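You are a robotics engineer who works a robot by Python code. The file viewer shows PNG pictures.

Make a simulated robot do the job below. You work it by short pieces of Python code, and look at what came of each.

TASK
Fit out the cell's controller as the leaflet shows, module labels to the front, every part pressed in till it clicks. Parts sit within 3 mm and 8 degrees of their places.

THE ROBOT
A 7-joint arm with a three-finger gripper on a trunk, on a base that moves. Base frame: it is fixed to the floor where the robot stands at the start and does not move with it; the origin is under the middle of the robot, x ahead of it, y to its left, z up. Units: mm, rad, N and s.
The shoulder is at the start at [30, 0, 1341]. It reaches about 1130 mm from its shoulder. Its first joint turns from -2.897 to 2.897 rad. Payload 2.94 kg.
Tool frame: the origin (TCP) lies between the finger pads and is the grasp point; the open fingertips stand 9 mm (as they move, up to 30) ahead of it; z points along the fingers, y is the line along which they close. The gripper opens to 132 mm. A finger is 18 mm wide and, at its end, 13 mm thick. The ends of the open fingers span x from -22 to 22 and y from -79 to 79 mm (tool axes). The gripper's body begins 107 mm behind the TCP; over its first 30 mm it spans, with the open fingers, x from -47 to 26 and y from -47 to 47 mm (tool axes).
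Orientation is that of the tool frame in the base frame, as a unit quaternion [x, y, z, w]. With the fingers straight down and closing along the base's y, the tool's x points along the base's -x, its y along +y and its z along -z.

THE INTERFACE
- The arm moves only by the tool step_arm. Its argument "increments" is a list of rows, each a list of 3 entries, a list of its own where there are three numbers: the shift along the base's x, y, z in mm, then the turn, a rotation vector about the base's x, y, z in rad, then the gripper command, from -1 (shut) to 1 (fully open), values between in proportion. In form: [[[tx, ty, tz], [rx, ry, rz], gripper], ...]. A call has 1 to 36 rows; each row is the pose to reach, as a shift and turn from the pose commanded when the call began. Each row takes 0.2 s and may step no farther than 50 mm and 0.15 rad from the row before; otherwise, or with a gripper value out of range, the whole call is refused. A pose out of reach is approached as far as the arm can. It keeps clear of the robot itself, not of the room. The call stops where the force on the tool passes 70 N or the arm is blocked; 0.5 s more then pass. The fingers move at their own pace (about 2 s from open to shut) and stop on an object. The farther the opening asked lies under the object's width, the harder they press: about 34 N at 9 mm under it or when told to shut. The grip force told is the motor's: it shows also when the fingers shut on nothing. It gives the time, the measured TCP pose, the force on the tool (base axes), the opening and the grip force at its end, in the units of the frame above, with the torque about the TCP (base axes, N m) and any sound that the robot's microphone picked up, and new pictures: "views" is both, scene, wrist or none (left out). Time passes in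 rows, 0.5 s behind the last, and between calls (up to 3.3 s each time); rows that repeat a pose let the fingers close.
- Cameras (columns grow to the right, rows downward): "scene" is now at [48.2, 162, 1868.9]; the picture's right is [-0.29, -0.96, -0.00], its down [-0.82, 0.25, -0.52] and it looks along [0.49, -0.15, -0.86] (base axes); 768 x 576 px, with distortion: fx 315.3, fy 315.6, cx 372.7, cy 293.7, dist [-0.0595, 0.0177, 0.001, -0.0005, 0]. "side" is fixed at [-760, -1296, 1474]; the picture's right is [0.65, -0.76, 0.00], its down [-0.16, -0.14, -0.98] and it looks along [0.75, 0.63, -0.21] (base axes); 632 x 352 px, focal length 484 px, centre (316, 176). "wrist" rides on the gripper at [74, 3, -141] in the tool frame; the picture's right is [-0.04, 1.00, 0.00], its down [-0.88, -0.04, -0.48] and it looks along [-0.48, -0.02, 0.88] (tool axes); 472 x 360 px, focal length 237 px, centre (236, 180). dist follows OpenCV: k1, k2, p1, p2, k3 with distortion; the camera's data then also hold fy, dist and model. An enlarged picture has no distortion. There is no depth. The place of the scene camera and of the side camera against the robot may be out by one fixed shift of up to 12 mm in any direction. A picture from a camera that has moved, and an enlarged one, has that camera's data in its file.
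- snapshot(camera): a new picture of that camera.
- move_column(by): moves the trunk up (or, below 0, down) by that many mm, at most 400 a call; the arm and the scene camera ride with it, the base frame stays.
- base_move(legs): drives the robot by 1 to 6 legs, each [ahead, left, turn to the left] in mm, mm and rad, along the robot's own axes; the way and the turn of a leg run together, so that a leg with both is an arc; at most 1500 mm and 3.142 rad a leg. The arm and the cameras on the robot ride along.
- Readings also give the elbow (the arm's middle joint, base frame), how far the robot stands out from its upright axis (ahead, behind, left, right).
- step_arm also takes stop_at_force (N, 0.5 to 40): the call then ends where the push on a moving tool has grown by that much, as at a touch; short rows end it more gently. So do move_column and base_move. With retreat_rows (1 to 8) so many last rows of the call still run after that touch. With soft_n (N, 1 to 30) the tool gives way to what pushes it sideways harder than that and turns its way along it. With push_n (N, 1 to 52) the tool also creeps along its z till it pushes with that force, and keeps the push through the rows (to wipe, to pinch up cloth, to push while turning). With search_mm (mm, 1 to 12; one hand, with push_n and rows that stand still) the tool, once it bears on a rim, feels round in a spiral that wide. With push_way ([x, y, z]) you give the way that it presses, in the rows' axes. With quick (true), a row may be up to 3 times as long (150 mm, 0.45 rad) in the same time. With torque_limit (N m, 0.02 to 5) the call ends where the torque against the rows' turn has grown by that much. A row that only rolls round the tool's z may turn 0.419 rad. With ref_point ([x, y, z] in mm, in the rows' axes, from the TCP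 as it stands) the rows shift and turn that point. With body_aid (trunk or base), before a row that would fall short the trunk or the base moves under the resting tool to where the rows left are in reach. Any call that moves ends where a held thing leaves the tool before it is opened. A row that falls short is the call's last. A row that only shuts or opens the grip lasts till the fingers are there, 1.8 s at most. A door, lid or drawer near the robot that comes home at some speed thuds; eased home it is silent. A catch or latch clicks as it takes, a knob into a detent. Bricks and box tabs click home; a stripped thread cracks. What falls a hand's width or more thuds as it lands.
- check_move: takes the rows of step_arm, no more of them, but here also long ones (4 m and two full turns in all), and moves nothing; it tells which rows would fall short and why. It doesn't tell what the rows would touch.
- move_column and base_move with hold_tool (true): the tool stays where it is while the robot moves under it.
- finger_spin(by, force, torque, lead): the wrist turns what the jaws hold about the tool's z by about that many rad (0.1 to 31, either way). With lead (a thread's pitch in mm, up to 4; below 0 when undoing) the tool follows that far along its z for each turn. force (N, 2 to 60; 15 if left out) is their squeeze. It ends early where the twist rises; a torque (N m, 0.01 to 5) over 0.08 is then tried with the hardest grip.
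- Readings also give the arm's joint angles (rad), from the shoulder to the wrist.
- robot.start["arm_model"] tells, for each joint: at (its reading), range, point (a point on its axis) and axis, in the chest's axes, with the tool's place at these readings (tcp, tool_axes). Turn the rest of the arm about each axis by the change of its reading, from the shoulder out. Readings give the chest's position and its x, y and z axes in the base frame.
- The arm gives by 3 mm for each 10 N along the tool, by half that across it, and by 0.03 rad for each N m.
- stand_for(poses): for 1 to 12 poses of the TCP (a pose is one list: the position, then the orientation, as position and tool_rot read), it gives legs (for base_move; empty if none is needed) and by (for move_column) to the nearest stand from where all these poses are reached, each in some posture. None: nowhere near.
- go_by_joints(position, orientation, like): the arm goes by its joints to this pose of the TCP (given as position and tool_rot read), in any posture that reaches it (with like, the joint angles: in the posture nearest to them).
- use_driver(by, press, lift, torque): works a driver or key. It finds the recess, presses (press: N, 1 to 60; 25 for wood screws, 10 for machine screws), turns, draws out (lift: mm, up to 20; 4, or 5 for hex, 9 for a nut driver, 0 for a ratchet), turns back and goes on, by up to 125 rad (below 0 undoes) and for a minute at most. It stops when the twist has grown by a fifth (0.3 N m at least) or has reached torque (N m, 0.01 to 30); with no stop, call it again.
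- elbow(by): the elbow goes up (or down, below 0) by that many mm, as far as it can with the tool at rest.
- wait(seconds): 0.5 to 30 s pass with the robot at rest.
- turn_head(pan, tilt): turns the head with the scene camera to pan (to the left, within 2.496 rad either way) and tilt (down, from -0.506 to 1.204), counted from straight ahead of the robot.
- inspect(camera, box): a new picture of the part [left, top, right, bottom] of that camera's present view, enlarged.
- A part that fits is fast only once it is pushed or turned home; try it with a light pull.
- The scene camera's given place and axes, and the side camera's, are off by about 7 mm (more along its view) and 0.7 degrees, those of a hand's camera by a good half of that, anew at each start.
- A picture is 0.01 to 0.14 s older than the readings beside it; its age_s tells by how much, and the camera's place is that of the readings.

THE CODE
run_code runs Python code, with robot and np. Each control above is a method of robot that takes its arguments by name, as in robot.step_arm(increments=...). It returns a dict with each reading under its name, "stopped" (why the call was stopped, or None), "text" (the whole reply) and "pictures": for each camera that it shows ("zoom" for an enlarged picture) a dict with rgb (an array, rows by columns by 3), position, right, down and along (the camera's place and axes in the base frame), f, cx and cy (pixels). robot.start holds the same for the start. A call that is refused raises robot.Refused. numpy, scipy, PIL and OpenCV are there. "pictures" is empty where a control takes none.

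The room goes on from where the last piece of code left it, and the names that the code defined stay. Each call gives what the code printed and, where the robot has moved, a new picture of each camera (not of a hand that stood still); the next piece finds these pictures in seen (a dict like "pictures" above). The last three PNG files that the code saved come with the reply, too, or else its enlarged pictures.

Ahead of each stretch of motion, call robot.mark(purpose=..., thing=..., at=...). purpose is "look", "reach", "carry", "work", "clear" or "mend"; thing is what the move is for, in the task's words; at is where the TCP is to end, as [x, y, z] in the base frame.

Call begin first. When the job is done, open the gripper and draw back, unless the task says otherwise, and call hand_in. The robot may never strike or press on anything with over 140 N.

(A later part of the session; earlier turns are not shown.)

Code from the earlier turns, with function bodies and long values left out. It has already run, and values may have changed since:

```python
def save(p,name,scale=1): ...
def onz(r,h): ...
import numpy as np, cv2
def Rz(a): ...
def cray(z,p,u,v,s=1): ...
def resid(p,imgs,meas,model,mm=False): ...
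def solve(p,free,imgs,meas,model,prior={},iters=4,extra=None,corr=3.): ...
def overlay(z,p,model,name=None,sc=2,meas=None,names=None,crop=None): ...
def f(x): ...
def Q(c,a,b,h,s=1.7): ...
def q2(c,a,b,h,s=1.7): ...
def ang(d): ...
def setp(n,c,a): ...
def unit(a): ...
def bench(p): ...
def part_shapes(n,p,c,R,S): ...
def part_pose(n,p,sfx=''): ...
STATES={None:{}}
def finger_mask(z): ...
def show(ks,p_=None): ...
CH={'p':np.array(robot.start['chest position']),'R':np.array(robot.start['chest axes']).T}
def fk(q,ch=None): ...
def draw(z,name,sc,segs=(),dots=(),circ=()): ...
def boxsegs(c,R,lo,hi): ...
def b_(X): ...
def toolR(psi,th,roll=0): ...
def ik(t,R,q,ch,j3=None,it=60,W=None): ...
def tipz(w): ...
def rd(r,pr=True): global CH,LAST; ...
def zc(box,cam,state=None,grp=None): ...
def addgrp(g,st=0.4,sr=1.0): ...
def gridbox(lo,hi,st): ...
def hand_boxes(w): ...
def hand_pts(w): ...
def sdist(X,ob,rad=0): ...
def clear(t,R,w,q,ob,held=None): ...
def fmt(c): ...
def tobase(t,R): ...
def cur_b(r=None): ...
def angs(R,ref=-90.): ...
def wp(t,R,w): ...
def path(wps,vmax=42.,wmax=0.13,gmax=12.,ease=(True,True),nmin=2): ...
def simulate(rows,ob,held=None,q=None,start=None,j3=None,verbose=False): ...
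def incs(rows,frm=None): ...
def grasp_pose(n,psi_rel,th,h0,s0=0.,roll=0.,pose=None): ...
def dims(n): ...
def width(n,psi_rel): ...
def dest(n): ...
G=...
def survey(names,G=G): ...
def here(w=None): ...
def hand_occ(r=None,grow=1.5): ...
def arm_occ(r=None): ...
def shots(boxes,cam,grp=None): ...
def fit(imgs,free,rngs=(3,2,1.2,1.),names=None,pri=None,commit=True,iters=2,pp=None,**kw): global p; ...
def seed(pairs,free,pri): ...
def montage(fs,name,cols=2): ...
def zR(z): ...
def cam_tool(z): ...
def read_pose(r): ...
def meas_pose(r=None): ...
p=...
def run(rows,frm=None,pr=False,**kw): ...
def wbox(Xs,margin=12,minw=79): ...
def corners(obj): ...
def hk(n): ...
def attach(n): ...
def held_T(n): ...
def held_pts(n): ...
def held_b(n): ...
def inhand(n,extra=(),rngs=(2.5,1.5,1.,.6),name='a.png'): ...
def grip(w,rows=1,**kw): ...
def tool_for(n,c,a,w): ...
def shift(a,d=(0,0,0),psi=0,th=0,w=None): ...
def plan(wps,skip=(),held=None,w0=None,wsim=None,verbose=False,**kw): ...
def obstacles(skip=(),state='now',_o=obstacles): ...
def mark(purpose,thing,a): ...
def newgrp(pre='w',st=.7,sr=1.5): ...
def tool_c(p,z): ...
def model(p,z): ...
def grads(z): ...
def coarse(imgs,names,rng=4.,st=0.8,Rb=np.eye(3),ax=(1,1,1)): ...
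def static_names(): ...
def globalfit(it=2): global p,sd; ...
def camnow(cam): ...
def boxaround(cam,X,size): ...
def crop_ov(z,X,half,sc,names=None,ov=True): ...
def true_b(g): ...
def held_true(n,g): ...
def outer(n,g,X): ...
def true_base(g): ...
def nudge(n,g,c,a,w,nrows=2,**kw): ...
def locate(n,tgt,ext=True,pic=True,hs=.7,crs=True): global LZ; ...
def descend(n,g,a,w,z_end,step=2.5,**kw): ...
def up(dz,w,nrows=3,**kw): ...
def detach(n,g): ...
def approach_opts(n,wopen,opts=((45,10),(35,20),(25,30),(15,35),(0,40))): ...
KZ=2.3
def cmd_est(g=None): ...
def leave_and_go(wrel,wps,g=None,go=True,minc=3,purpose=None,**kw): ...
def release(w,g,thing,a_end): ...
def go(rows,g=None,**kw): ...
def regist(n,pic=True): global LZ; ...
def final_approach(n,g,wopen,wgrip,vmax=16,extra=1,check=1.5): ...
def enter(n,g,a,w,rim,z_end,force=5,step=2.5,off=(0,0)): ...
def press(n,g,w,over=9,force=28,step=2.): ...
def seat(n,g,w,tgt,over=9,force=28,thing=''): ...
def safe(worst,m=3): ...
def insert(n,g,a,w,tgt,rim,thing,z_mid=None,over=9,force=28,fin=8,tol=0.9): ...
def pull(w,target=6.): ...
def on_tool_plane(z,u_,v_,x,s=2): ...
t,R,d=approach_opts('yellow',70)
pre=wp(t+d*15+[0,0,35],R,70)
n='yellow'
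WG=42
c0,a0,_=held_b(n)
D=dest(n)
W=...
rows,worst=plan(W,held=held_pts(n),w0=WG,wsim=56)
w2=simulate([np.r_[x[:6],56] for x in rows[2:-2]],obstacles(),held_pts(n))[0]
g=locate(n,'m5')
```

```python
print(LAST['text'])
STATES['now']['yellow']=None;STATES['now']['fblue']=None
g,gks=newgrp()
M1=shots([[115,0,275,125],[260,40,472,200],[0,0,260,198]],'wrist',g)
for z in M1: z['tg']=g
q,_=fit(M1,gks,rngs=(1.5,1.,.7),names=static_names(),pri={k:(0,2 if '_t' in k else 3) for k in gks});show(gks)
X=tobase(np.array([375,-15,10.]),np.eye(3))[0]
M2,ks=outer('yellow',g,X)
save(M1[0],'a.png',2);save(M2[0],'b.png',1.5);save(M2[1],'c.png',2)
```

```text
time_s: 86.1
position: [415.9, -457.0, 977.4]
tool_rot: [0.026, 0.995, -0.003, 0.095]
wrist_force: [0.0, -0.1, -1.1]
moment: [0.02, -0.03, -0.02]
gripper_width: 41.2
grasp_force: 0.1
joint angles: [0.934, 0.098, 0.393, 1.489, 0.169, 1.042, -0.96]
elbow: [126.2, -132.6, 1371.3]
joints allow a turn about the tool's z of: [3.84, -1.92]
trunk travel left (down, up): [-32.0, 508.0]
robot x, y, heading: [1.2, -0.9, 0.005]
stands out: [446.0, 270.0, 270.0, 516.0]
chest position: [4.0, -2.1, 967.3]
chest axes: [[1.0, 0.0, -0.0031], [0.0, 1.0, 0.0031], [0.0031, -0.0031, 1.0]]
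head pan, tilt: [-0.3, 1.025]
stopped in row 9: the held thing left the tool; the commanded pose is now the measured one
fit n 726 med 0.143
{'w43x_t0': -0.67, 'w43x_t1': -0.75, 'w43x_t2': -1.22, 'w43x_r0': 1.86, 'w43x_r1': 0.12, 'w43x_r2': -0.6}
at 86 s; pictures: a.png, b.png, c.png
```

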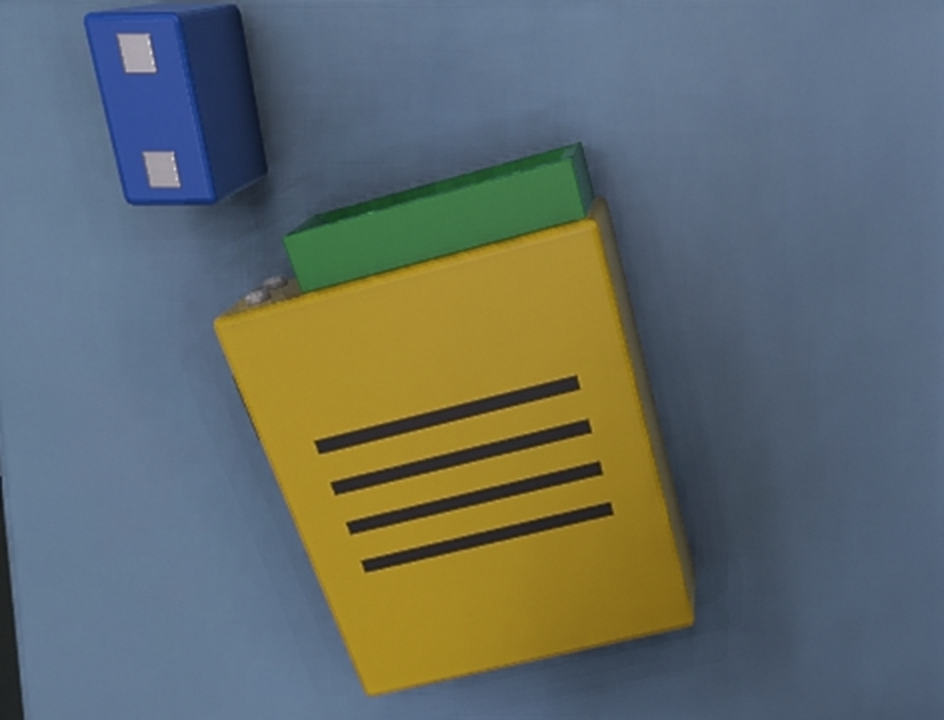

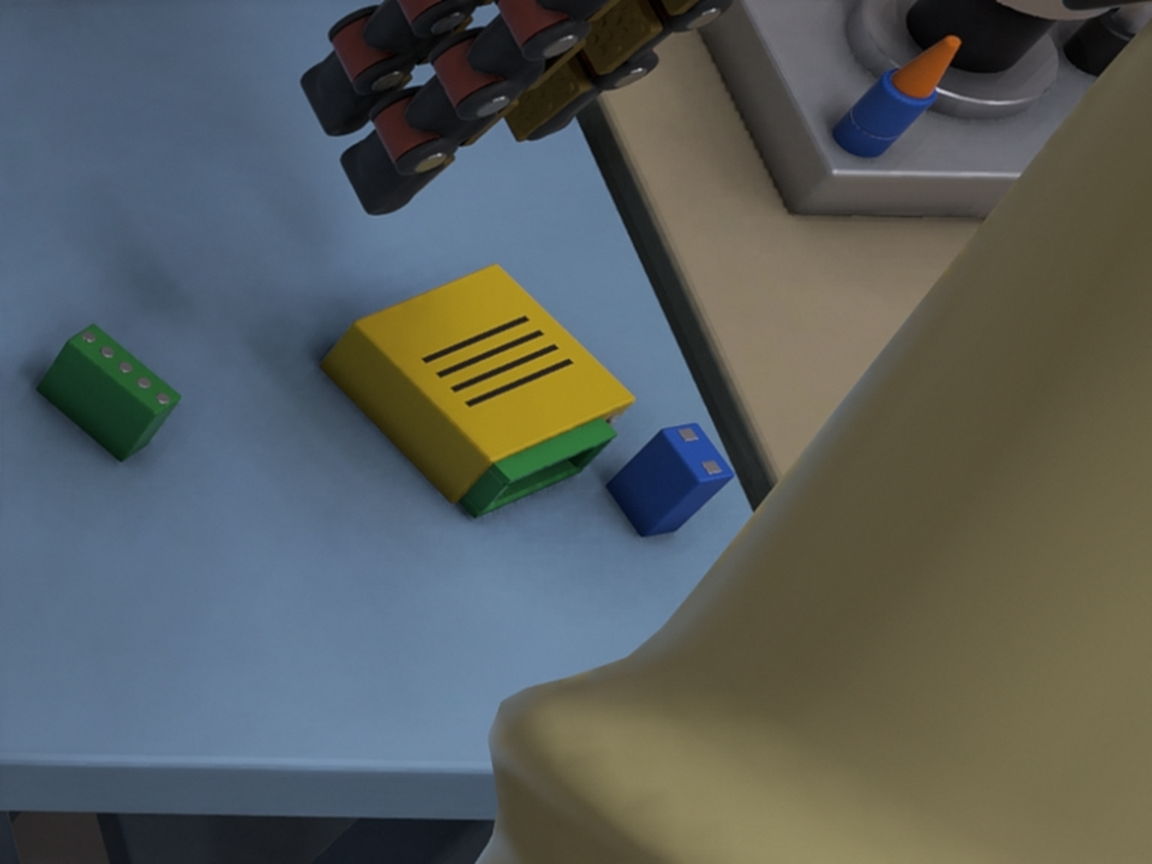

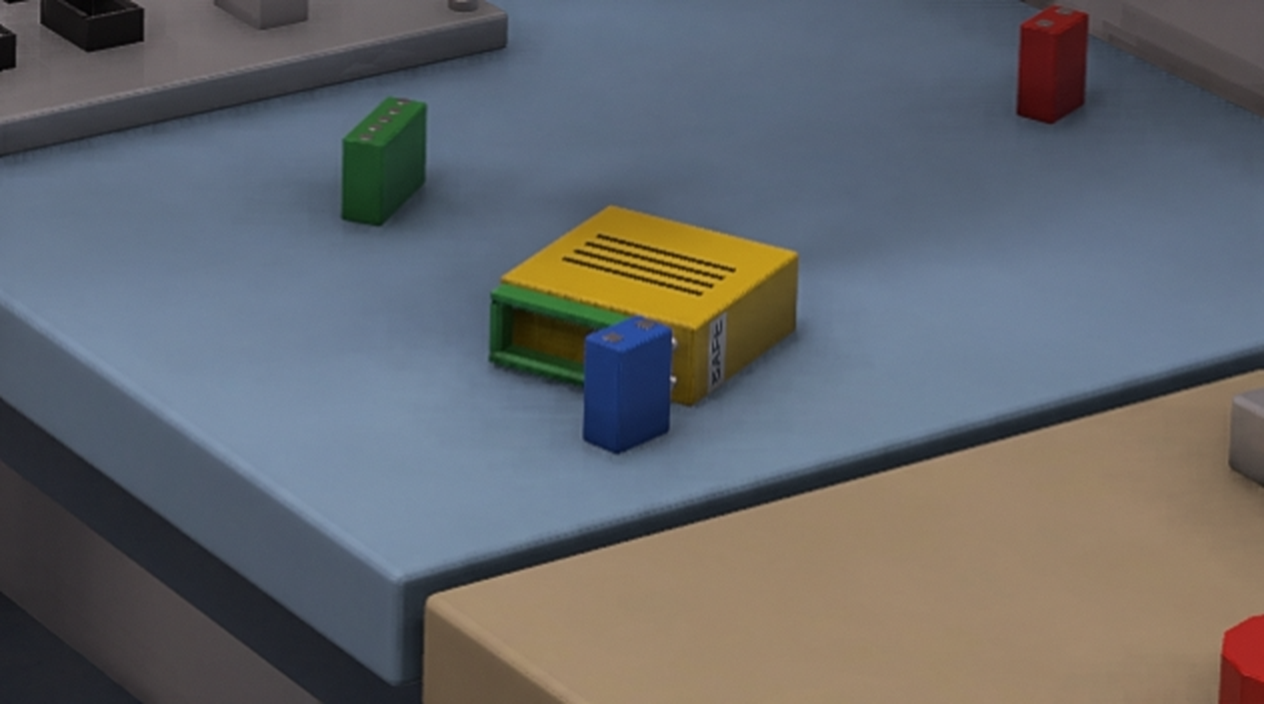

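```python
def qb(z,a,b,h,s): return b_(onz(cray(z,p,a,b,s),p['H']+h))
o,B=bench(p)
A=qb(M1[0],368,695,22,2);Bq=qb(M1[0],694,624,22,2);print(A,Bq,np.linalg.norm(A-Bq))
c=(A+Bq)/2
p.update(yellowL_u=c[0],yellowL_v=c[1],yellowL_z=11.,yellowL_a=ang(A-Bq),yellowL_q=90.,yellowL_p=0.)
A=qb(M1[0],137,53,28,2);Bq=qb(M1[0],161,169,28,2);c=(A+Bq)/2
p.update(fblueL_u=c[0],fblueL_v=c[1],fblueL_z=0.,fblueL_a=ang(A-Bq),fblueL_q=0.,fblueL_p=0.)
STATES['now'].update(yellow='L',fblue='L')
for z in M1+M2: STATES[z['state']].update(yellow='L',fblue='L')
kk=[f'{n}L_{s}' for n in('yellow','fblue') for s in 'uva']
q,_=fit(M1+M2,gks+ks+kk,rngs=(2,1.5,1.,.7),names=static_names());show(kk)
overlay(M1[0],p,model,'a.png',1.5)
def lying_grasp(th,hm,ht):
    a=p['yellowL_a'];psi=a-90;R=toolR(psi,th)
    tip=np.array([p['yellowL_u'],p['yellowL_v'],0])+np.r_[unit(psi),0]*hm+[0,0,ht]
    return tip-R[:,2]*tipz(56),R
ob=obstacles(['yellow'])
for th in(25,30,35,40,45):
  for hm in(28,34,40):
    t,R=lying_grasp(th,hm,22*np.sin(np.radians(th))+2)
    tb,Rb=tobase(t,R);q,e=ik(tb,Rb,LAST['joint angles'],CH)
    print(th,hm,q,fmt(clear(t,R,66,q,ob)),'| fuse',fmt(clear(t,R,66,None,{'f':ob['fblue']})))
```

```text
[366.79  41.72  22.  ] [317.28  18.15  22.  ] 54.84131379489631
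fit n 2643 med 0.134
{'yellowL_u': 342.29, 'yellowL_v': 30.94, 'yellowL_a': 25.63, 'fblueL_u': 398.03, 'fblueL_v': -33.13, 'fblueL_a': -76.91}
25 28 [ 1.15  0.12  0.51  1.54  0.54  0.9  -1.61] tip:3(table) fing:22(table) | fuse tip:26(f) fing:24(f)
25 34 [ 1.16  0.12  0.51  1.55  0.54  0.91 -1.62] tip:3(table) fing:19(fblue) | fuse tip:21(f) fing:19(f)
25 40 [ 1.18  0.12  0.52  1.55  0.54  0.91 -1.63] tip:3(table) fing:14(fblue) | fuse tip:15(f) fing:14(f)
30 28 [ 1.19  0.11  0.54  1.55  0.66  0.91 -1.73] tip:2(table) fing:21(table) | fuse tip:25(f) fing:22(f)
30 34 [ 1.21  0.11  0.54  1.56  0.66  0.92 -1.74] tip:2(table) fing:17(fblue) | fuse tip:19(f) fing:17(f)
30 40 [ 1.22  0.1   0.54  1.56  0.66  0.92 -1.75] tip:2(table) fing:12(fblue) | fuse tip:13(f) fing:12(f)
35 28 [ 1.23  0.1   0.57  1.56  0.78  0.93 -1.85] tip:2(table) fing:20(fblue) | fuse tip:23(f) fing:20(f)
35 34 [ 1.24  0.1   0.57  1.57  0.77  0.94 -1.86] tip:2(table) fing:15(fblue) | fuse tip:17(f) fing:15(f)
35 40 [ 1.26  0.1   0.57  1.57  0.77  0.94 -1.87] tip:2(table) fing:10(fblue) | fuse tip:12(f) fing:10(f)
40 28 [ 1.27  0.1   0.6   1.57  0.88  0.96 -1.96] tip:2(table) fing:18(fblue) | fuse tip:22(f) fing:18(f)
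40 34 [ 1.28  0.1   0.6   1.57  0.88  0.97 -1.97] tip:2(table) fing:13(fblue) | fuse tip:16(f) fing:13(f)
40 40 [ 1.29  0.09  0.6   1.57  0.88  0.97 -1.97] tip:2(table) fing:9(fblue) | fuse tip:10(f) fing:9(f)
45 28 [ 1.31  0.1   0.63  1.57  0.98  1.   -2.06] tip:2(table) fing:15(fblue) | fuse tip:21(f) fing:15(f)
45 34 [ 1.32  0.1   0.63  1.57  0.98  1.01 -2.07] tip:2(table) fing:11(fblue) | fuse tip:15(f) fing:11(f)
45 40 [ 1.33  0.09  0.63  1.57  0.98  1.02 -2.07] tip:2(table) fing:7(fblue) | fuse tip:9(f) fing:7(f)
at 86 s; pictures: a.png
```

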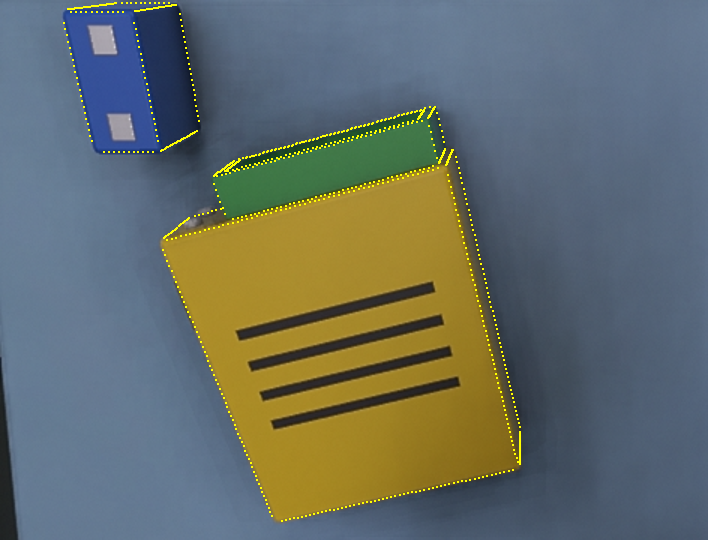

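```python
n='yellow'
tY,RY=lying_grasp(30,36,13.5)
pre=wp(tY+[0,0,24]+np.r_[unit(angs(RY)[0]),0]*3,RY,68)
# check the placing pose first
o,B=bench(p);c_,Rp=part_pose(n,p,'L');c_=(c_-o)@B;Rp=B.T@Rp
ch_,Rh_=RY.T@(c_-tY),RY.T@Rp;Rf=Rz(np.radians(-90))@Rh_.T;tf=dest(n)-Rf@ch_;print(angs(Rf),tf)
q,e=ik(*tobase(tf,Rf),[0.9,0.2,0.4,1.5,1.,1.5,0.3],CH,0.4);print(q,e,fmt(clear(tf,Rf,64,q,obstacles([n]))))
rows,worst=plan([shift(pre,[-6,5,14],w=66),pre],vmax=30);safe(worst,5)
mark('mend','dropped yellow SAFE module',wp(tY,RY,68));r=go(rows,g)
g=regist(n)
```

```text
(np.float64(-180.0), np.float64(-60.00000000000001), np.float64(-1.391309237550438e-16)) [82.47 45.21 62.95]
[0.86 0.4  0.4  1.49 0.83 1.58 0.7 ] 6.5216848857592895e-06 tip:5(m5) fing:14(ls) body:57(g5)
7 rows tip:8(yellow@6) fing:27(yellow_h@6) | q end [ 1.21  0.09  0.52  1.55  0.64  0.96 -1.71] max dq 0.21 minJ6 0.96
stopped: None | t 87.9 | err [-0.76 -0.47  0.57] rot [ 0.34 -0.05 -0.  ] vs cmd [-0.02 -1.06  0.1 ] read-cam [-1.5  -0.17 -0.37] 
   F [0.73 0.03 0.3 ] M [ 0.05 -0.03  0.01] | w 67.7 0.1 | q [1.213, 0.07, 0.527, 1.566, 0.649, 0.953, -1.724] 
fit n 338 med 0.066
grp [-0.24  0.46  0.27  0.12 -0.8  -0.01]
at 88 s; pictures: scene, wrist, side, a.png
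```

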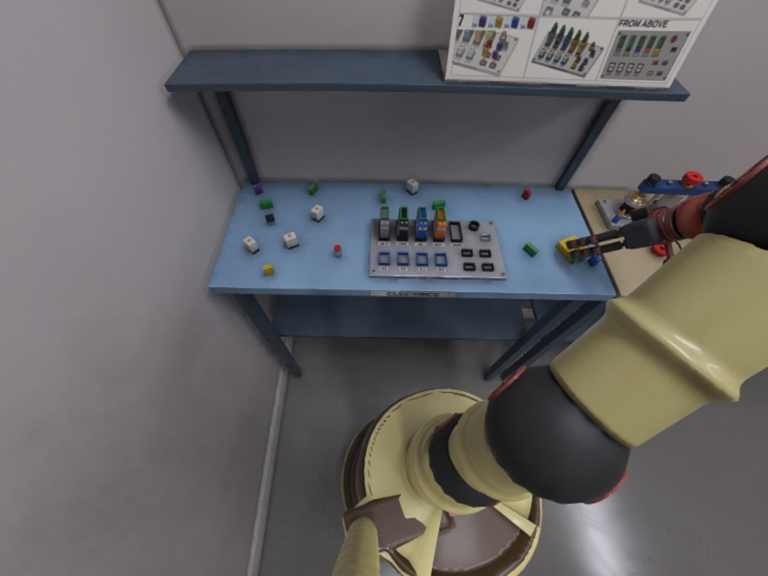

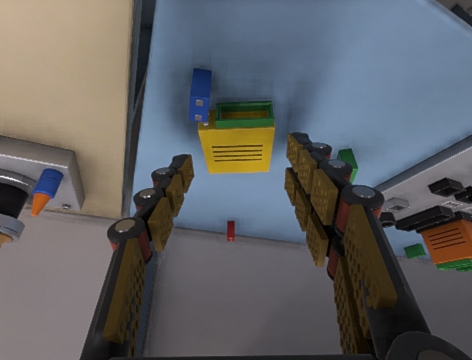

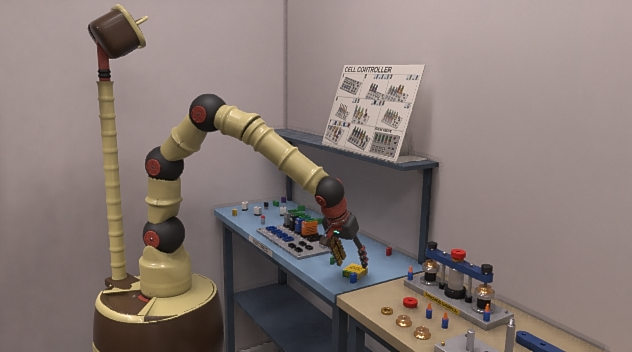

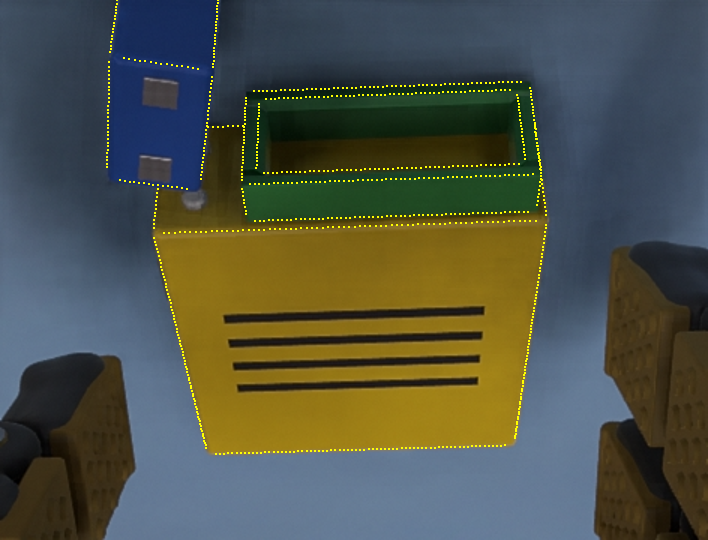

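```python
def final_approach(n,g,wopen,wgrip,vmax=16,extra=1,check=1.2,tR=None,guard=None):
    t,R=tR or grasp_pose(n,*G[n][:4],*(G[n][5:6]),pose=cur_part(n));t0,R0=true_b(g);a0=wp(t0,R0,wopen);a1=wp(t,R,wopen);a1[3]=a0[3]+(a1[3]-a0[3]+180)%360-180
    rows=path([a0,a1],vmax=vmax);worst,_=simulate(rows,obstacles(),start=a0);print('final',len(rows),fmt(worst))
    assert min(v[0] for v in worst.values())>check
    rows=np.vstack([rows,[np.r_[rows[-1][:6],wgrip]]*(1+extra)])
    r=run(rows,frm=true_base(g))
    attach(n);d=coarse(shots([wbox(corners(n))],'wrist'),[n],rng=3.2);Rt=meas_pose()[1]
    for k,x in zip(hk(n),Rt.T@d): p[k]+=x
    return inhand(n,rngs=(1.5,1.,.6))
def cur_part(n):
    m=n+STATES['now'].get(n,'');return np.array([p[m+'_u'],p[m+'_v'],p[m+'_z']]),p[m+'_a']
WG=0
zs=final_approach(n,g,68,WG,tR=(tY,RY),vmax=12)
a0=here(WG);D=dest(n);aF=tool_for(n,D+[1,0,18],-90,WG);print(a0,aF)
W=[shift(a0,[0,0,35]),np.r_[300,-20,125,-115,8,0,WG],np.r_[200,0,130,-168,-30,0,WG],shift(aF,[18,-4,26],th=2),aF]
rows,worst=plan(W,held=held_pts(n),w0=WG,wsim=56,vmax=35,wmax=0.11)
w2=simulate([np.r_[x[:6],56] for x in rows[2:-2]],obstacles(),held_pts(n))[0];print(fmt(w2))
print(robot.check_move(increments=incs(rows))['text'])
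```

```text
final 4 tip:3(table@3) fing:8(yellow@3)
stopped: None | t 90.4 | err [-0.92  1.29 -1.17] rot [-0.16  0.18  0.06] vs cmd [-1.33 -0.08 -0.68] read-cam [ 0.79 -0.46  0.17] 
   F [-0.22  0.03  2.4 ] M [-0.02  0.03  0.05] | w 55.6 33.1 | q [1.206, 0.094, 0.548, 1.562, 0.661, 0.918, -1.742] {'mean force': [0.21, -0.58, 2.23]}
fit n 257 med 0.049
in hand [-29.66   0.03  49.56  -0.13   0.1   -0.12] change [-0.44  0.46  1.31 -0.13  0.1  -0.12] sd [0.25 0.19 0.4  0.35 0.23 0.18] 
   bench (array([341.43,  31.67,  10.08]), np.float64(25.794974595176022), array([ 25.8, -64.2]))
[363.41 -13.72  38.24 -64.45  29.93  -0.26   0.  ] [  83.14   45.19   80.48 -180.37  -59.97    0.22    0.  ]
29 rows tip:5(table@0) fing:17(fblue@0) body:60(shelf@17) cam:57(shelf@25) wrist:32(shelf@24) arm:57(shelf@24) held:3(table@0) | q end [0.86 0.39 0.39 1.48 0.84 1.6  0.73] max dq 0.19 minJ6 0.86
tip:44(fblue@0) fing:54(ls@24) body:60(shelf@15) cam:57(shelf@23) wrist:32(shelf@22) arm:57(shelf@22) held:27(fblue@0)
every row is in reach
at 90 s; pictures: scene, wrist, side, a.png
```

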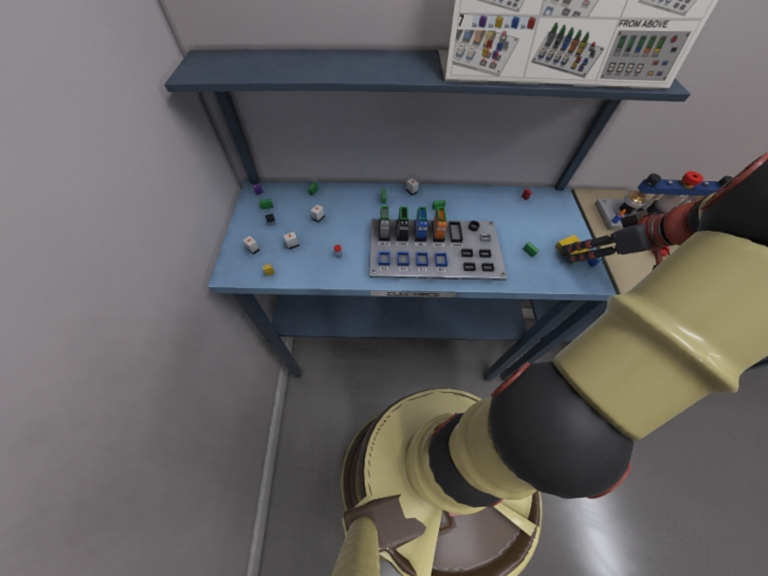

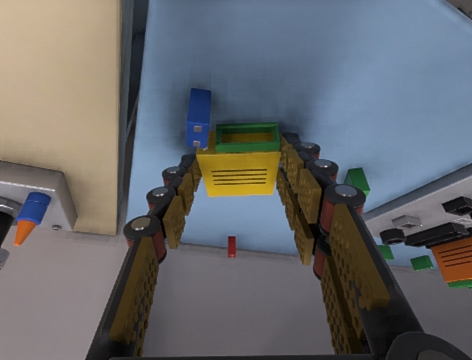

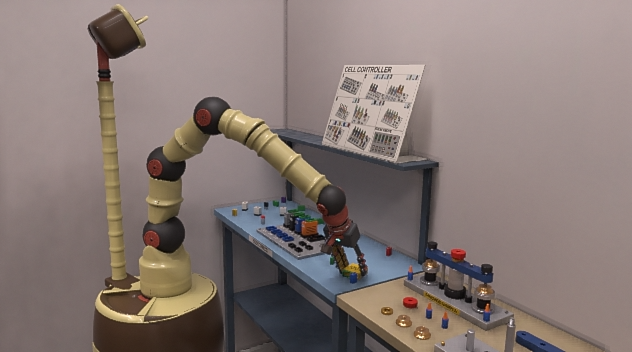

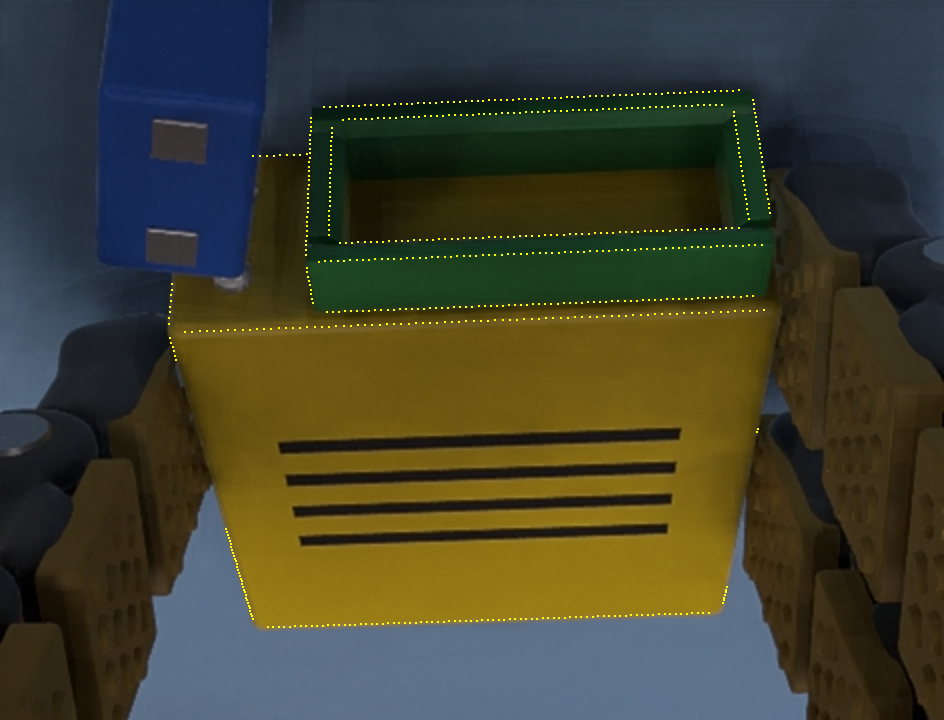

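```python
mark('mend','carry the yellow SAFE module upright to its socket',W[-1])
r=go(rows)
if not r['stopped']: g=locate(n,'m5')
```

```text
stopped: None | t 96.6 | err [ 0.26 -0.23  0.68] rot [0.03 0.12 0.57] vs cmd [-1.07 -0.31 -1.05] read-cam [ 0.25 -0.07  1.35] 
   F [-0.1  -0.35 -1.9 ] M [-0.02 -0.03  0.04] | w 55.6 32.7 | q [0.862, 0.372, 0.398, 1.487, 0.833, 1.606, 0.719] 
fit n 3094 med 0.227
fit n 9689 med 0.186
grp [-1.33  0.63  0.35 -0.54  2.15 -1.75] slip [-0.26  0.15  0.2  -0.18 -0.27 -0.05] 
  part-dest [ 1.13 -1.94 18.63] yaw -89.66 tilt [-0.22 -0.05]
at 97 s; pictures: scene, wrist, side, a.png
```

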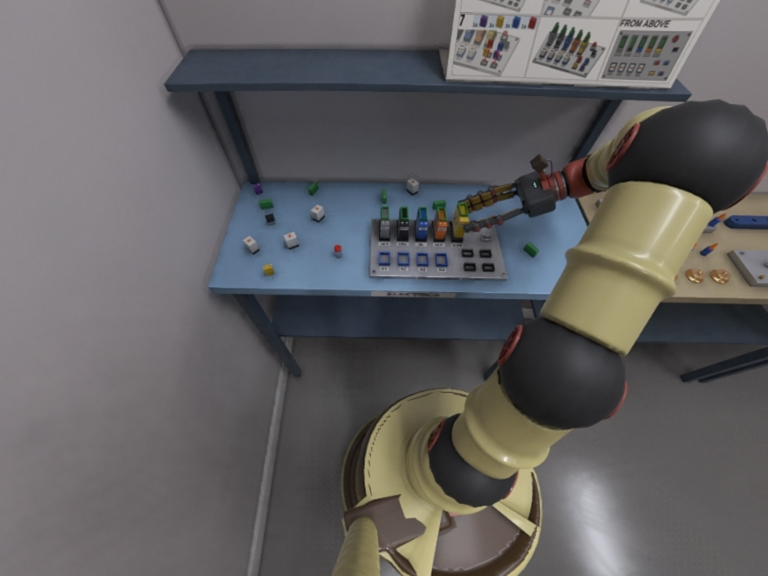

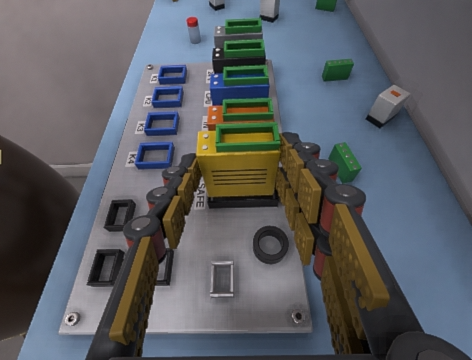

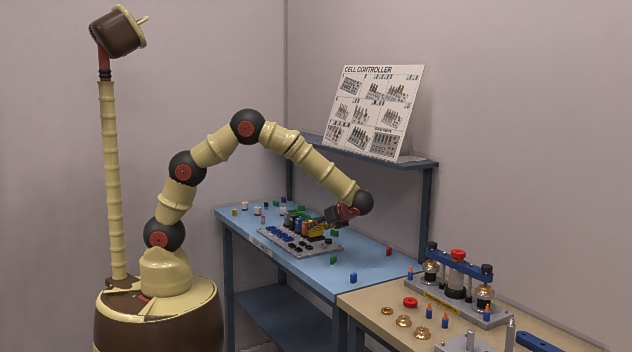

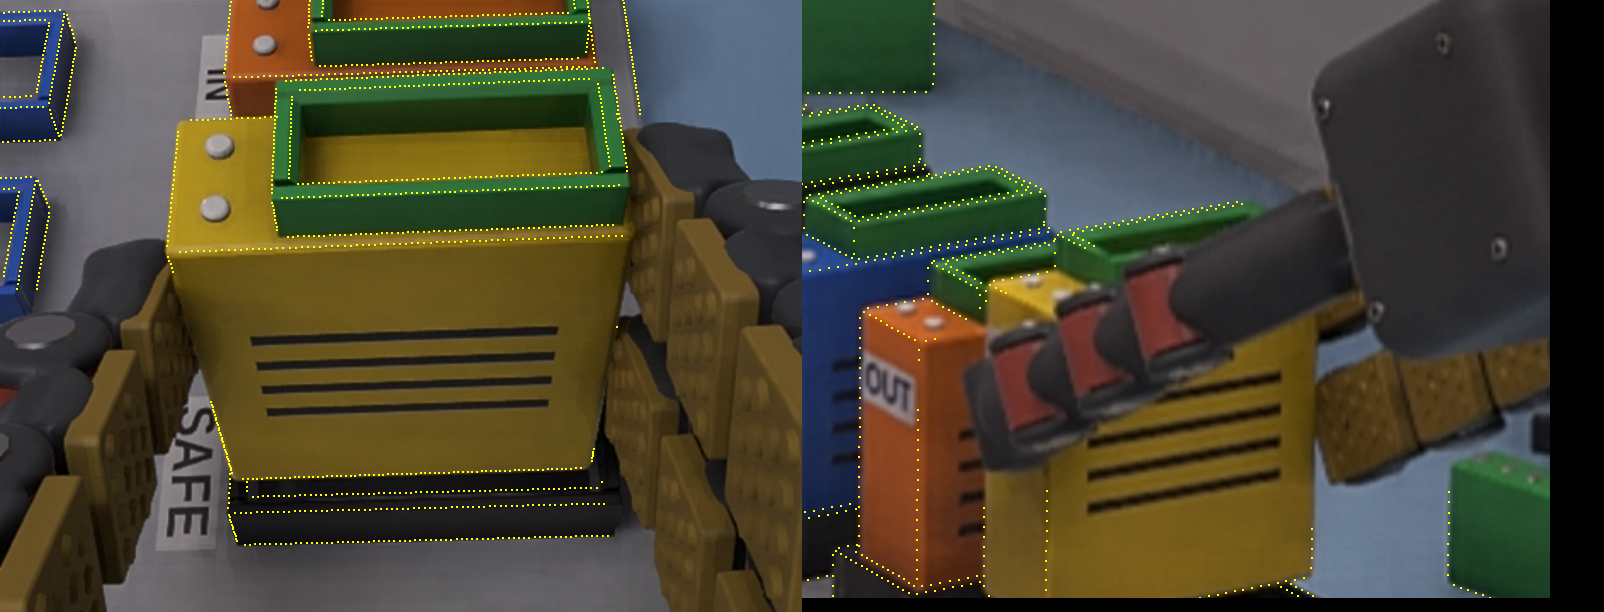

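```python
def insert(n,g,a,w,tgt,rim,thing,z_mid=None,over=9,force=28,fin=8,tol=0.9,pl=2.5,off=(0,0)):
    mark('work','press the '+thing+' home',tool_for(n,dest(n),a,w))
    r=enter(n,g,a,w,rim,z_mid if z_mid is not None else rim-5.5,force=fin,off=off)
    g=locate(n,tgt);c,_,_=held_true(n,g);e=c-dest(n)
    if e[2]>rim-2.0 or np.abs(e[:2]).max()>tol:
        print('NOT IN');return g,False
    return press_pull(n,g,w,tgt,thing,over,force,pl)
def press_pull(n,g,w,tgt,thing,over=9,force=28,pl=2.5):
    h0=np.array([p[k] for k in hk(n)[:3]])
    r=press(n,g,w,over,force);g=locate(n,tgt);h=r.get('heard','')
    if not h: print('NO CLICK');return g,False
    F=max(r['wrist_force'][2],0)
    dz=(F/KZ if r['stopped'] else min(over,F/1.7))+pl
    mark('work','light pull on the '+thing,here());r=up(dz,w);g=locate(n,tgt)
    return g,held_true(n,g)[0][2]-dest(n)[2]<1.0
g,ok=insert(n,g,-90,WG,'m5',12,'yellow SAFE module',over=8);print(ok)
```

```text
stopped: None | t 98.1 | err [0.03 2.37 1.84] rot [ 0.11  0.08 -0.28] vs cmd [-1.07  0.5   1.05] read-cam [-0.07 -0.79  1.19] 
   F [-2.42  2.57  2.3 ] M [ 0.12  0.15 -0.1 ] | w 55.6 32.5 | q [0.864, 0.379, 0.407, 1.491, 0.841, 1.59, 0.707] 
fit n 3043 med 0.224
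fit n 9806 med 0.189
grp [-2.59  0.67  0.28  0.02 -0.61  0.7 ] slip [ 0.21 -0.32  0.15  0.24  0.21  0.21] 
  part-dest [-0.14 -0.37  8.8 ] yaw -90.14 tilt [0.31 0.16]
press -15.8 None t 99.9 moved -10.8 F [-2.08  1.21 22.5 ] M [-0.1   0.57 -0.02] w 55.6 33.4 HEARD snap
fit n 3137 med 0.225
fit n 10055 med 0.194
grp [-2.05  0.54 -0.56 -1.8  -0.8  -0.77] slip [ 0.12 -0.03  0.09  0.03  0.15 -0.02] 
  part-dest [-0.36 -0.38  0.39] yaw -90.09 tilt [1.38 0.03]
up 10.5 None t 100.7 moved 2.6 F [-1.17  0.99 -2.3 ] M [ 0.13  0.01 -0.02] w 55.6 32.8 
fit n 3065 med 0.235
fit n 9959 med 0.198
grp [-0.56 -0.13 -0.05 -0.62  0.51 -0.7 ] slip [-0.   -0.01  0.02  0.01  0.02  0.01] 
  part-dest [-0.38 -0.38  0.31] yaw -90.08 tilt [0.68 0.12]
True
at 101 s; pictures: scene, wrist, side, a.png
```

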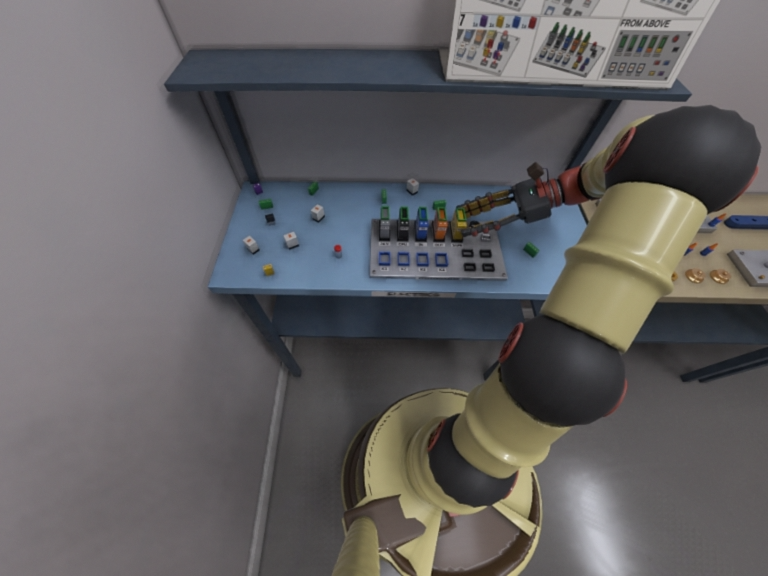

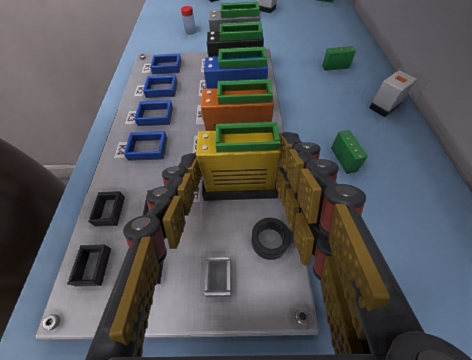

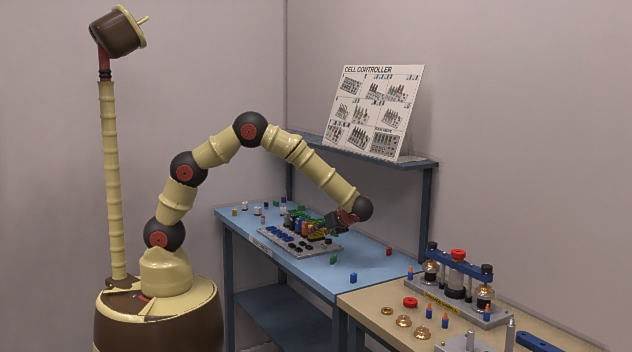

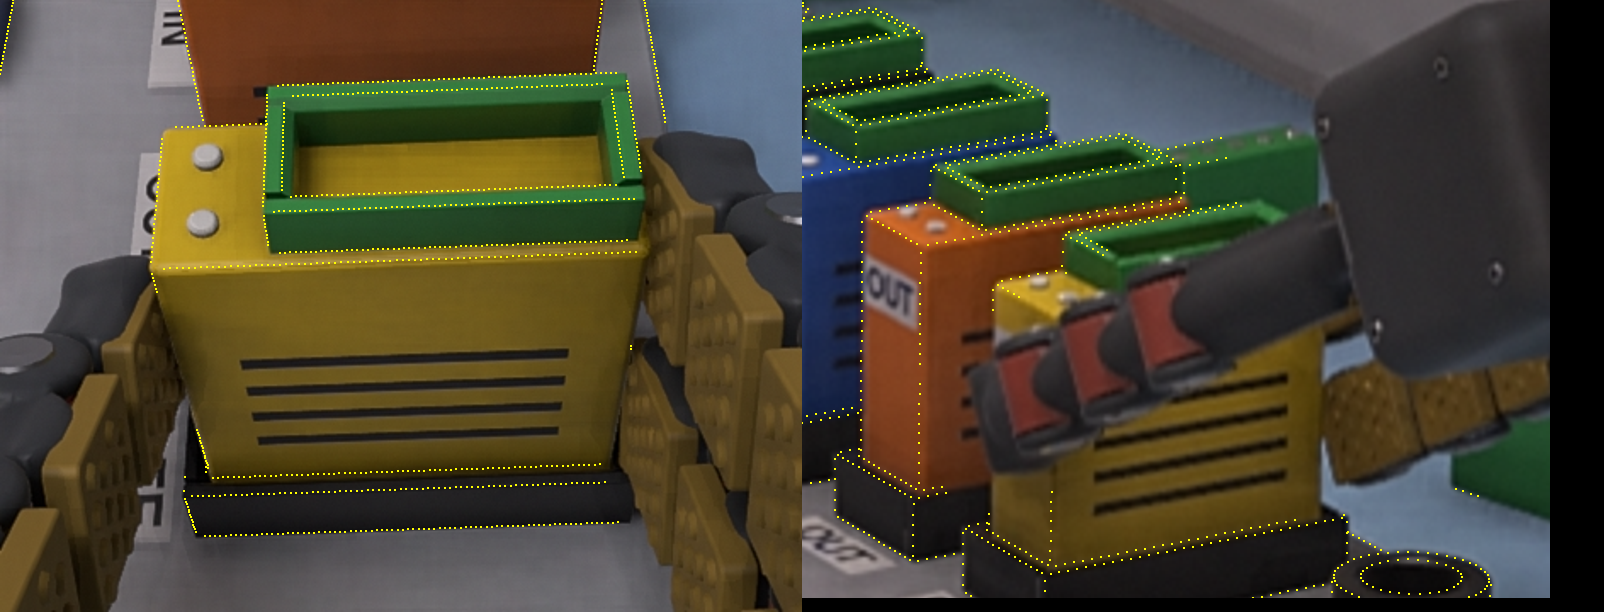

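```python
detach(n,g)
ORDER=['g5','g4','g3','g2','g1','usb','lamp','r1','r2','r3','r4','fblue','fred','fyel','fpur']
def survey(names,G=G,wo=14,wr=6,j3=0.4):
    STATES['sim']=dict(STATES['now'])
    for n in ORDER:
        if STATES['now'].get(n)=='F': continue
        pr,th,h0,s0,af=G[n][:5];w=width(n,pr);ro=G[n][5] if len(G[n])>5 else 0
        c=dest(n);p.update({n+'S_u':c[0],n+'S_v':c[1],n+'S_z':c[2],n+'S_a':af,n+'S_p':0,n+'S_q':0})
        if n in names:
            ob=obstacles([n],'sim')
            for lab,(t,R),ww in[('pick',grasp_pose(n,pr,th,h0,s0,ro,pose=cur_part(n)),w+wo),('put ',grasp_pose(n,pr,th,h0,s0,0,pose=(c,af)),w)]:
                tb,Rb=tobase(t,R);j1=-np.arctan2(tb[1],tb[0]-30);psi=angs(R)[0]
                q,e=ik(tb,Rb,[j1,0.2,j3,1.6,0,0.9,-np.radians(psi+90)+0.3-j1],CH,j3)
                c_=clear(t,R,ww,q,ob);print(n,G[n],lab,round(psi),q,'X' if e>.01 else '',f"tip {c_['tip'][0]:.1f}",fmt(c_))
        STATES['sim'][n]='S'
for n,opts in{'g5':[(0,6,12,0,-90),(0,8,13,2,-90)],'g4':[(180,28,14,9,90),(180,31,15,9,90),(-90,18,12.5,-1,90)],'g3':[(180,23,15,6,90),(180,24,14,8,90)],'g2':[(180,28,14.5,8,90)],'g1':[(0,35,15.5,10,-90),(0,40,17,10,-90),(-90,17,12.5,-1,90)]}.items():
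    for o_ in opts: survey([n],{**G,n:o_})
```

```text
g5 (0, 6, 12, 0, -90) pick -54 [ 0.85  0.1   0.4   1.69  0.12  0.92 -1.23]  tip 7.4 tip:7(table) fing:29(table)
g5 (0, 6, 12, 0, -90) put  -90 [ 0.44 -0.02  0.4   1.66  0.02  1.   -0.13]  tip 2.6 tip:3(yellow_h) fing:24(yellow_h) body:52(shelf) wrist:47(shelf)
g5 (0, 8, 13, 2, -90) pick -54 [ 0.87  0.09  0.4   1.7   0.17  0.91 -1.27]  tip 7.7 tip:8(table) fing:29(table)
g5 (0, 8, 13, 2, -90) put  -90 [ 0.44 -0.04  0.4   1.69  0.02  0.96 -0.13]  tip 3.0 tip:3(yellow_h) fing:25(yellow_h) body:55(shelf) wrist:56(shelf)
g4 (180, 28, 14, 9, 90) pick -167 [ 0.13  0.29  0.4   1.46 -0.57  1.05  1.85]  tip 1.7 tip:2(table) fing:21(table) body:43(blue_h) cam:38(grey_h) wrist:12(shelf) arm:1(shelf)
g4 (180, 28, 14, 9, 90) put  -90 [ 0.35 -0.25  0.4   2.01  0.04  0.49 -0.07]  tip 0.7 tip:1(orange_h) fing:18(g5)
g4 (180, 31, 15, 9, 90) pick -167 [ 0.1   0.3   0.4   1.46 -0.63  1.06  1.9 ]  tip 1.7 tip:2(table) fing:20(table) body:38(black_h) cam:33(grey_h) wrist:19(shelf) arm:7(shelf)
g4 (180, 31, 15, 9, 90) put  -90 [ 0.36 -0.27  0.4   2.05  0.05  0.42 -0.08]  tip 1.1 tip:1(orange_h) fing:18(g5)
g4 (-90, 18, 12.5, -1, 90) pick -77 [ 0.41  0.14  0.4   1.65  0.16  0.66 -0.42]  tip 5.1 tip:5(table) fing:24(plate) body:42(g5) cam:47(g5) wrist:15(shelf) arm:35(shelf)
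g4 (-90, 18, 12.5, -1, 90) put  0 [ 0.51  0.07  0.4   1.56  0.33  1.19 -1.9 ]  tip 2.2 tip:2(orange_h) fing:13(g5) body:49(shelf) wrist:16(shelf) arm:52(shelf)
g3 (180, 23, 15, 6, 90) pick -86 [ 0.1   0.16  0.4   1.63 -0.11  0.55  0.23]  tip 4.3 tip:4(table) fing:24(table) body:53(grey_h) cam:46(grey_h) wrist:23(shelf) arm:40(shelf)
g3 (180, 23, 15, 6, 90) put  -90 [ 0.24 -0.2   0.4   1.93 -0.05  0.61  0.11]  tip 1.6 tip:2(blue_h) fing:18(g4)
g3 (180, 24, 14, 8, 90) pick -86 [ 0.1   0.15  0.4   1.66 -0.12  0.52  0.25]  tip 3.0 tip:3(table) fing:23(table) body:49(grey_h) cam:44(grey_h) wrist:30(shelf) arm:47(shelf)
g3 (180, 24, 14, 8, 90) put  -90 [ 0.24 -0.21  0.4   1.95 -0.06  0.59  0.12]  tip 1.5 tip:2(blue_h) fing:18(g4)
g2 (180, 28, 14.5, 8, 90) pick -116 [-0.3   0.45  0.4   1.2  -0.54  0.92  1.36]  tip 2.2 tip:2(table) fing:21(table) wrist:21(shelf) arm:29(shelf)
g2 (180, 28, 14.5, 8, 90) put  -90 [ 0.12 -0.23  0.4   1.99 -0.19  0.51  0.34]  tip 1.1 tip:1(black_h) fing:18(g3)
g1 (0, 35, 15.5, 10, -90) pick 13 [-0.08  0.56  0.4   1.04  0.68  1.13 -1.7 ]  tip 1.0 tip:1(table) fing:18(table) body:33(wall) cam:50(wall) wrist:29(wall) arm:-8(shelf)
g1 (0, 35, 15.5, 10, -90) put  -90 [-0.02 -0.25  0.4   2.06 -0.52  0.39  0.76]  tip 0.8 tip:1(grey_h) fing:19(g2)
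g1 (0, 40, 17, 10, -90) pick 13 [-0.05  0.56  0.4   1.07  0.78  1.14 -1.79]  tip 1.1 tip:1(table) fing:17(table) body:30(wall) cam:48(wall) wrist:24(wall) arm:-1(shelf)
g1 (0, 40, 17, 10, -90) put  -90 [-0.04 -0.28  0.4   2.13 -0.8   0.32  1.06]  tip 1.4 tip:1(grey_h) fing:20(g2)
g1 (-90, 17, 12.5, -1, 90) pick -77 [-0.36  0.46  0.4   1.12 -0.16  0.9   0.53]  tip 5.5 tip:5(table) fing:26(table) wrist:16(shelf) arm:36(shelf)
g1 (-90, 17, 12.5, -1, 90) put  0 [ 0.25  0.05  0.4   1.59  0.33  1.11 -1.65]  tip 2.3 tip:2(grey_h) fing:13(g2) body:48(shelf) wrist:16(shelf) arm:53(shelf)
at 101 s; pictures: none, as the robot has not moved
```

```python
G.update(g5=(0,6,12,0,-90),g4=(-90,18,13,-1,90),g3=(180,23,15.5,6,90),g2=(180,28,15.5,8,90),g1=(-90,17,13,-1,90))
def gp(n): return grasp_pose(n,*G[n][:4],*(G[n][5:6]),pose=cur_part(n))
n='g5';t,R=gp(n);pre=wp(t+[0,0,24],R,26)
a0=here(66);Rn=toolR(*a0[3:6])
W=[shift(a0,-Rn[:,2]*45+[0,0,6]),np.r_[190,10,115,-160,-22,0,50],np.r_[240,-5,95,-85,3,0,30],pre]
rows,worst=plan(W,w0=66);safe(worst,2)
release(66,g,'yellow SAFE module',W[0])
rows,worst=plan(W,w0=66);safe(worst,2)
mark('reach','green plug',wp(t,R,68));r=go(rows)
g=regist(n)
```

```text
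25 rows tip:4(yellow@0) fing:10(yellow_h@0) body:57(g5@0) cam:54(shelf@4) wrist:12(shelf@5) arm:40(shelf@5) | q end [ 0.85  0.05  0.44  1.63  0.12  0.98 -1.22] max dq 0.15 minJ6 0.98
grip None 101.6 w 66.0 0.1 F [ 0.16 -0.16  0.4 ] M [0.   0.   0.05] 
25 rows tip:5(yellow@0) fing:10(yellow_h@0) body:58(g5@0) cam:54(shelf@4) wrist:12(shelf@5) arm:39(shelf@5) | q end [ 0.85  0.05  0.45  1.63  0.12  0.98 -1.22] max dq 0.15 minJ6 0.98
stopped: None | t 107.4 | err [1.31 1.42 1.38] rot [-0.09 -0.02  0.14] vs cmd [ -1.03  -0.53 -15.4 ] read-cam [ 0.04  0.6  -1.18] 
   F [ 0.25 -0.13  0.1 ] M [ 0.04  0.01 -0.01] | w 26.1 0.0 | q [0.846, 0.038, 0.445, 1.632, 0.115, 0.986, -1.216] 
fit n 88 med 0.051
grp [-0.22 -0.19 -0.24 -0.06  0.02 -0.03]
at 107 s; pictures: scene, wrist, side, a.png
```

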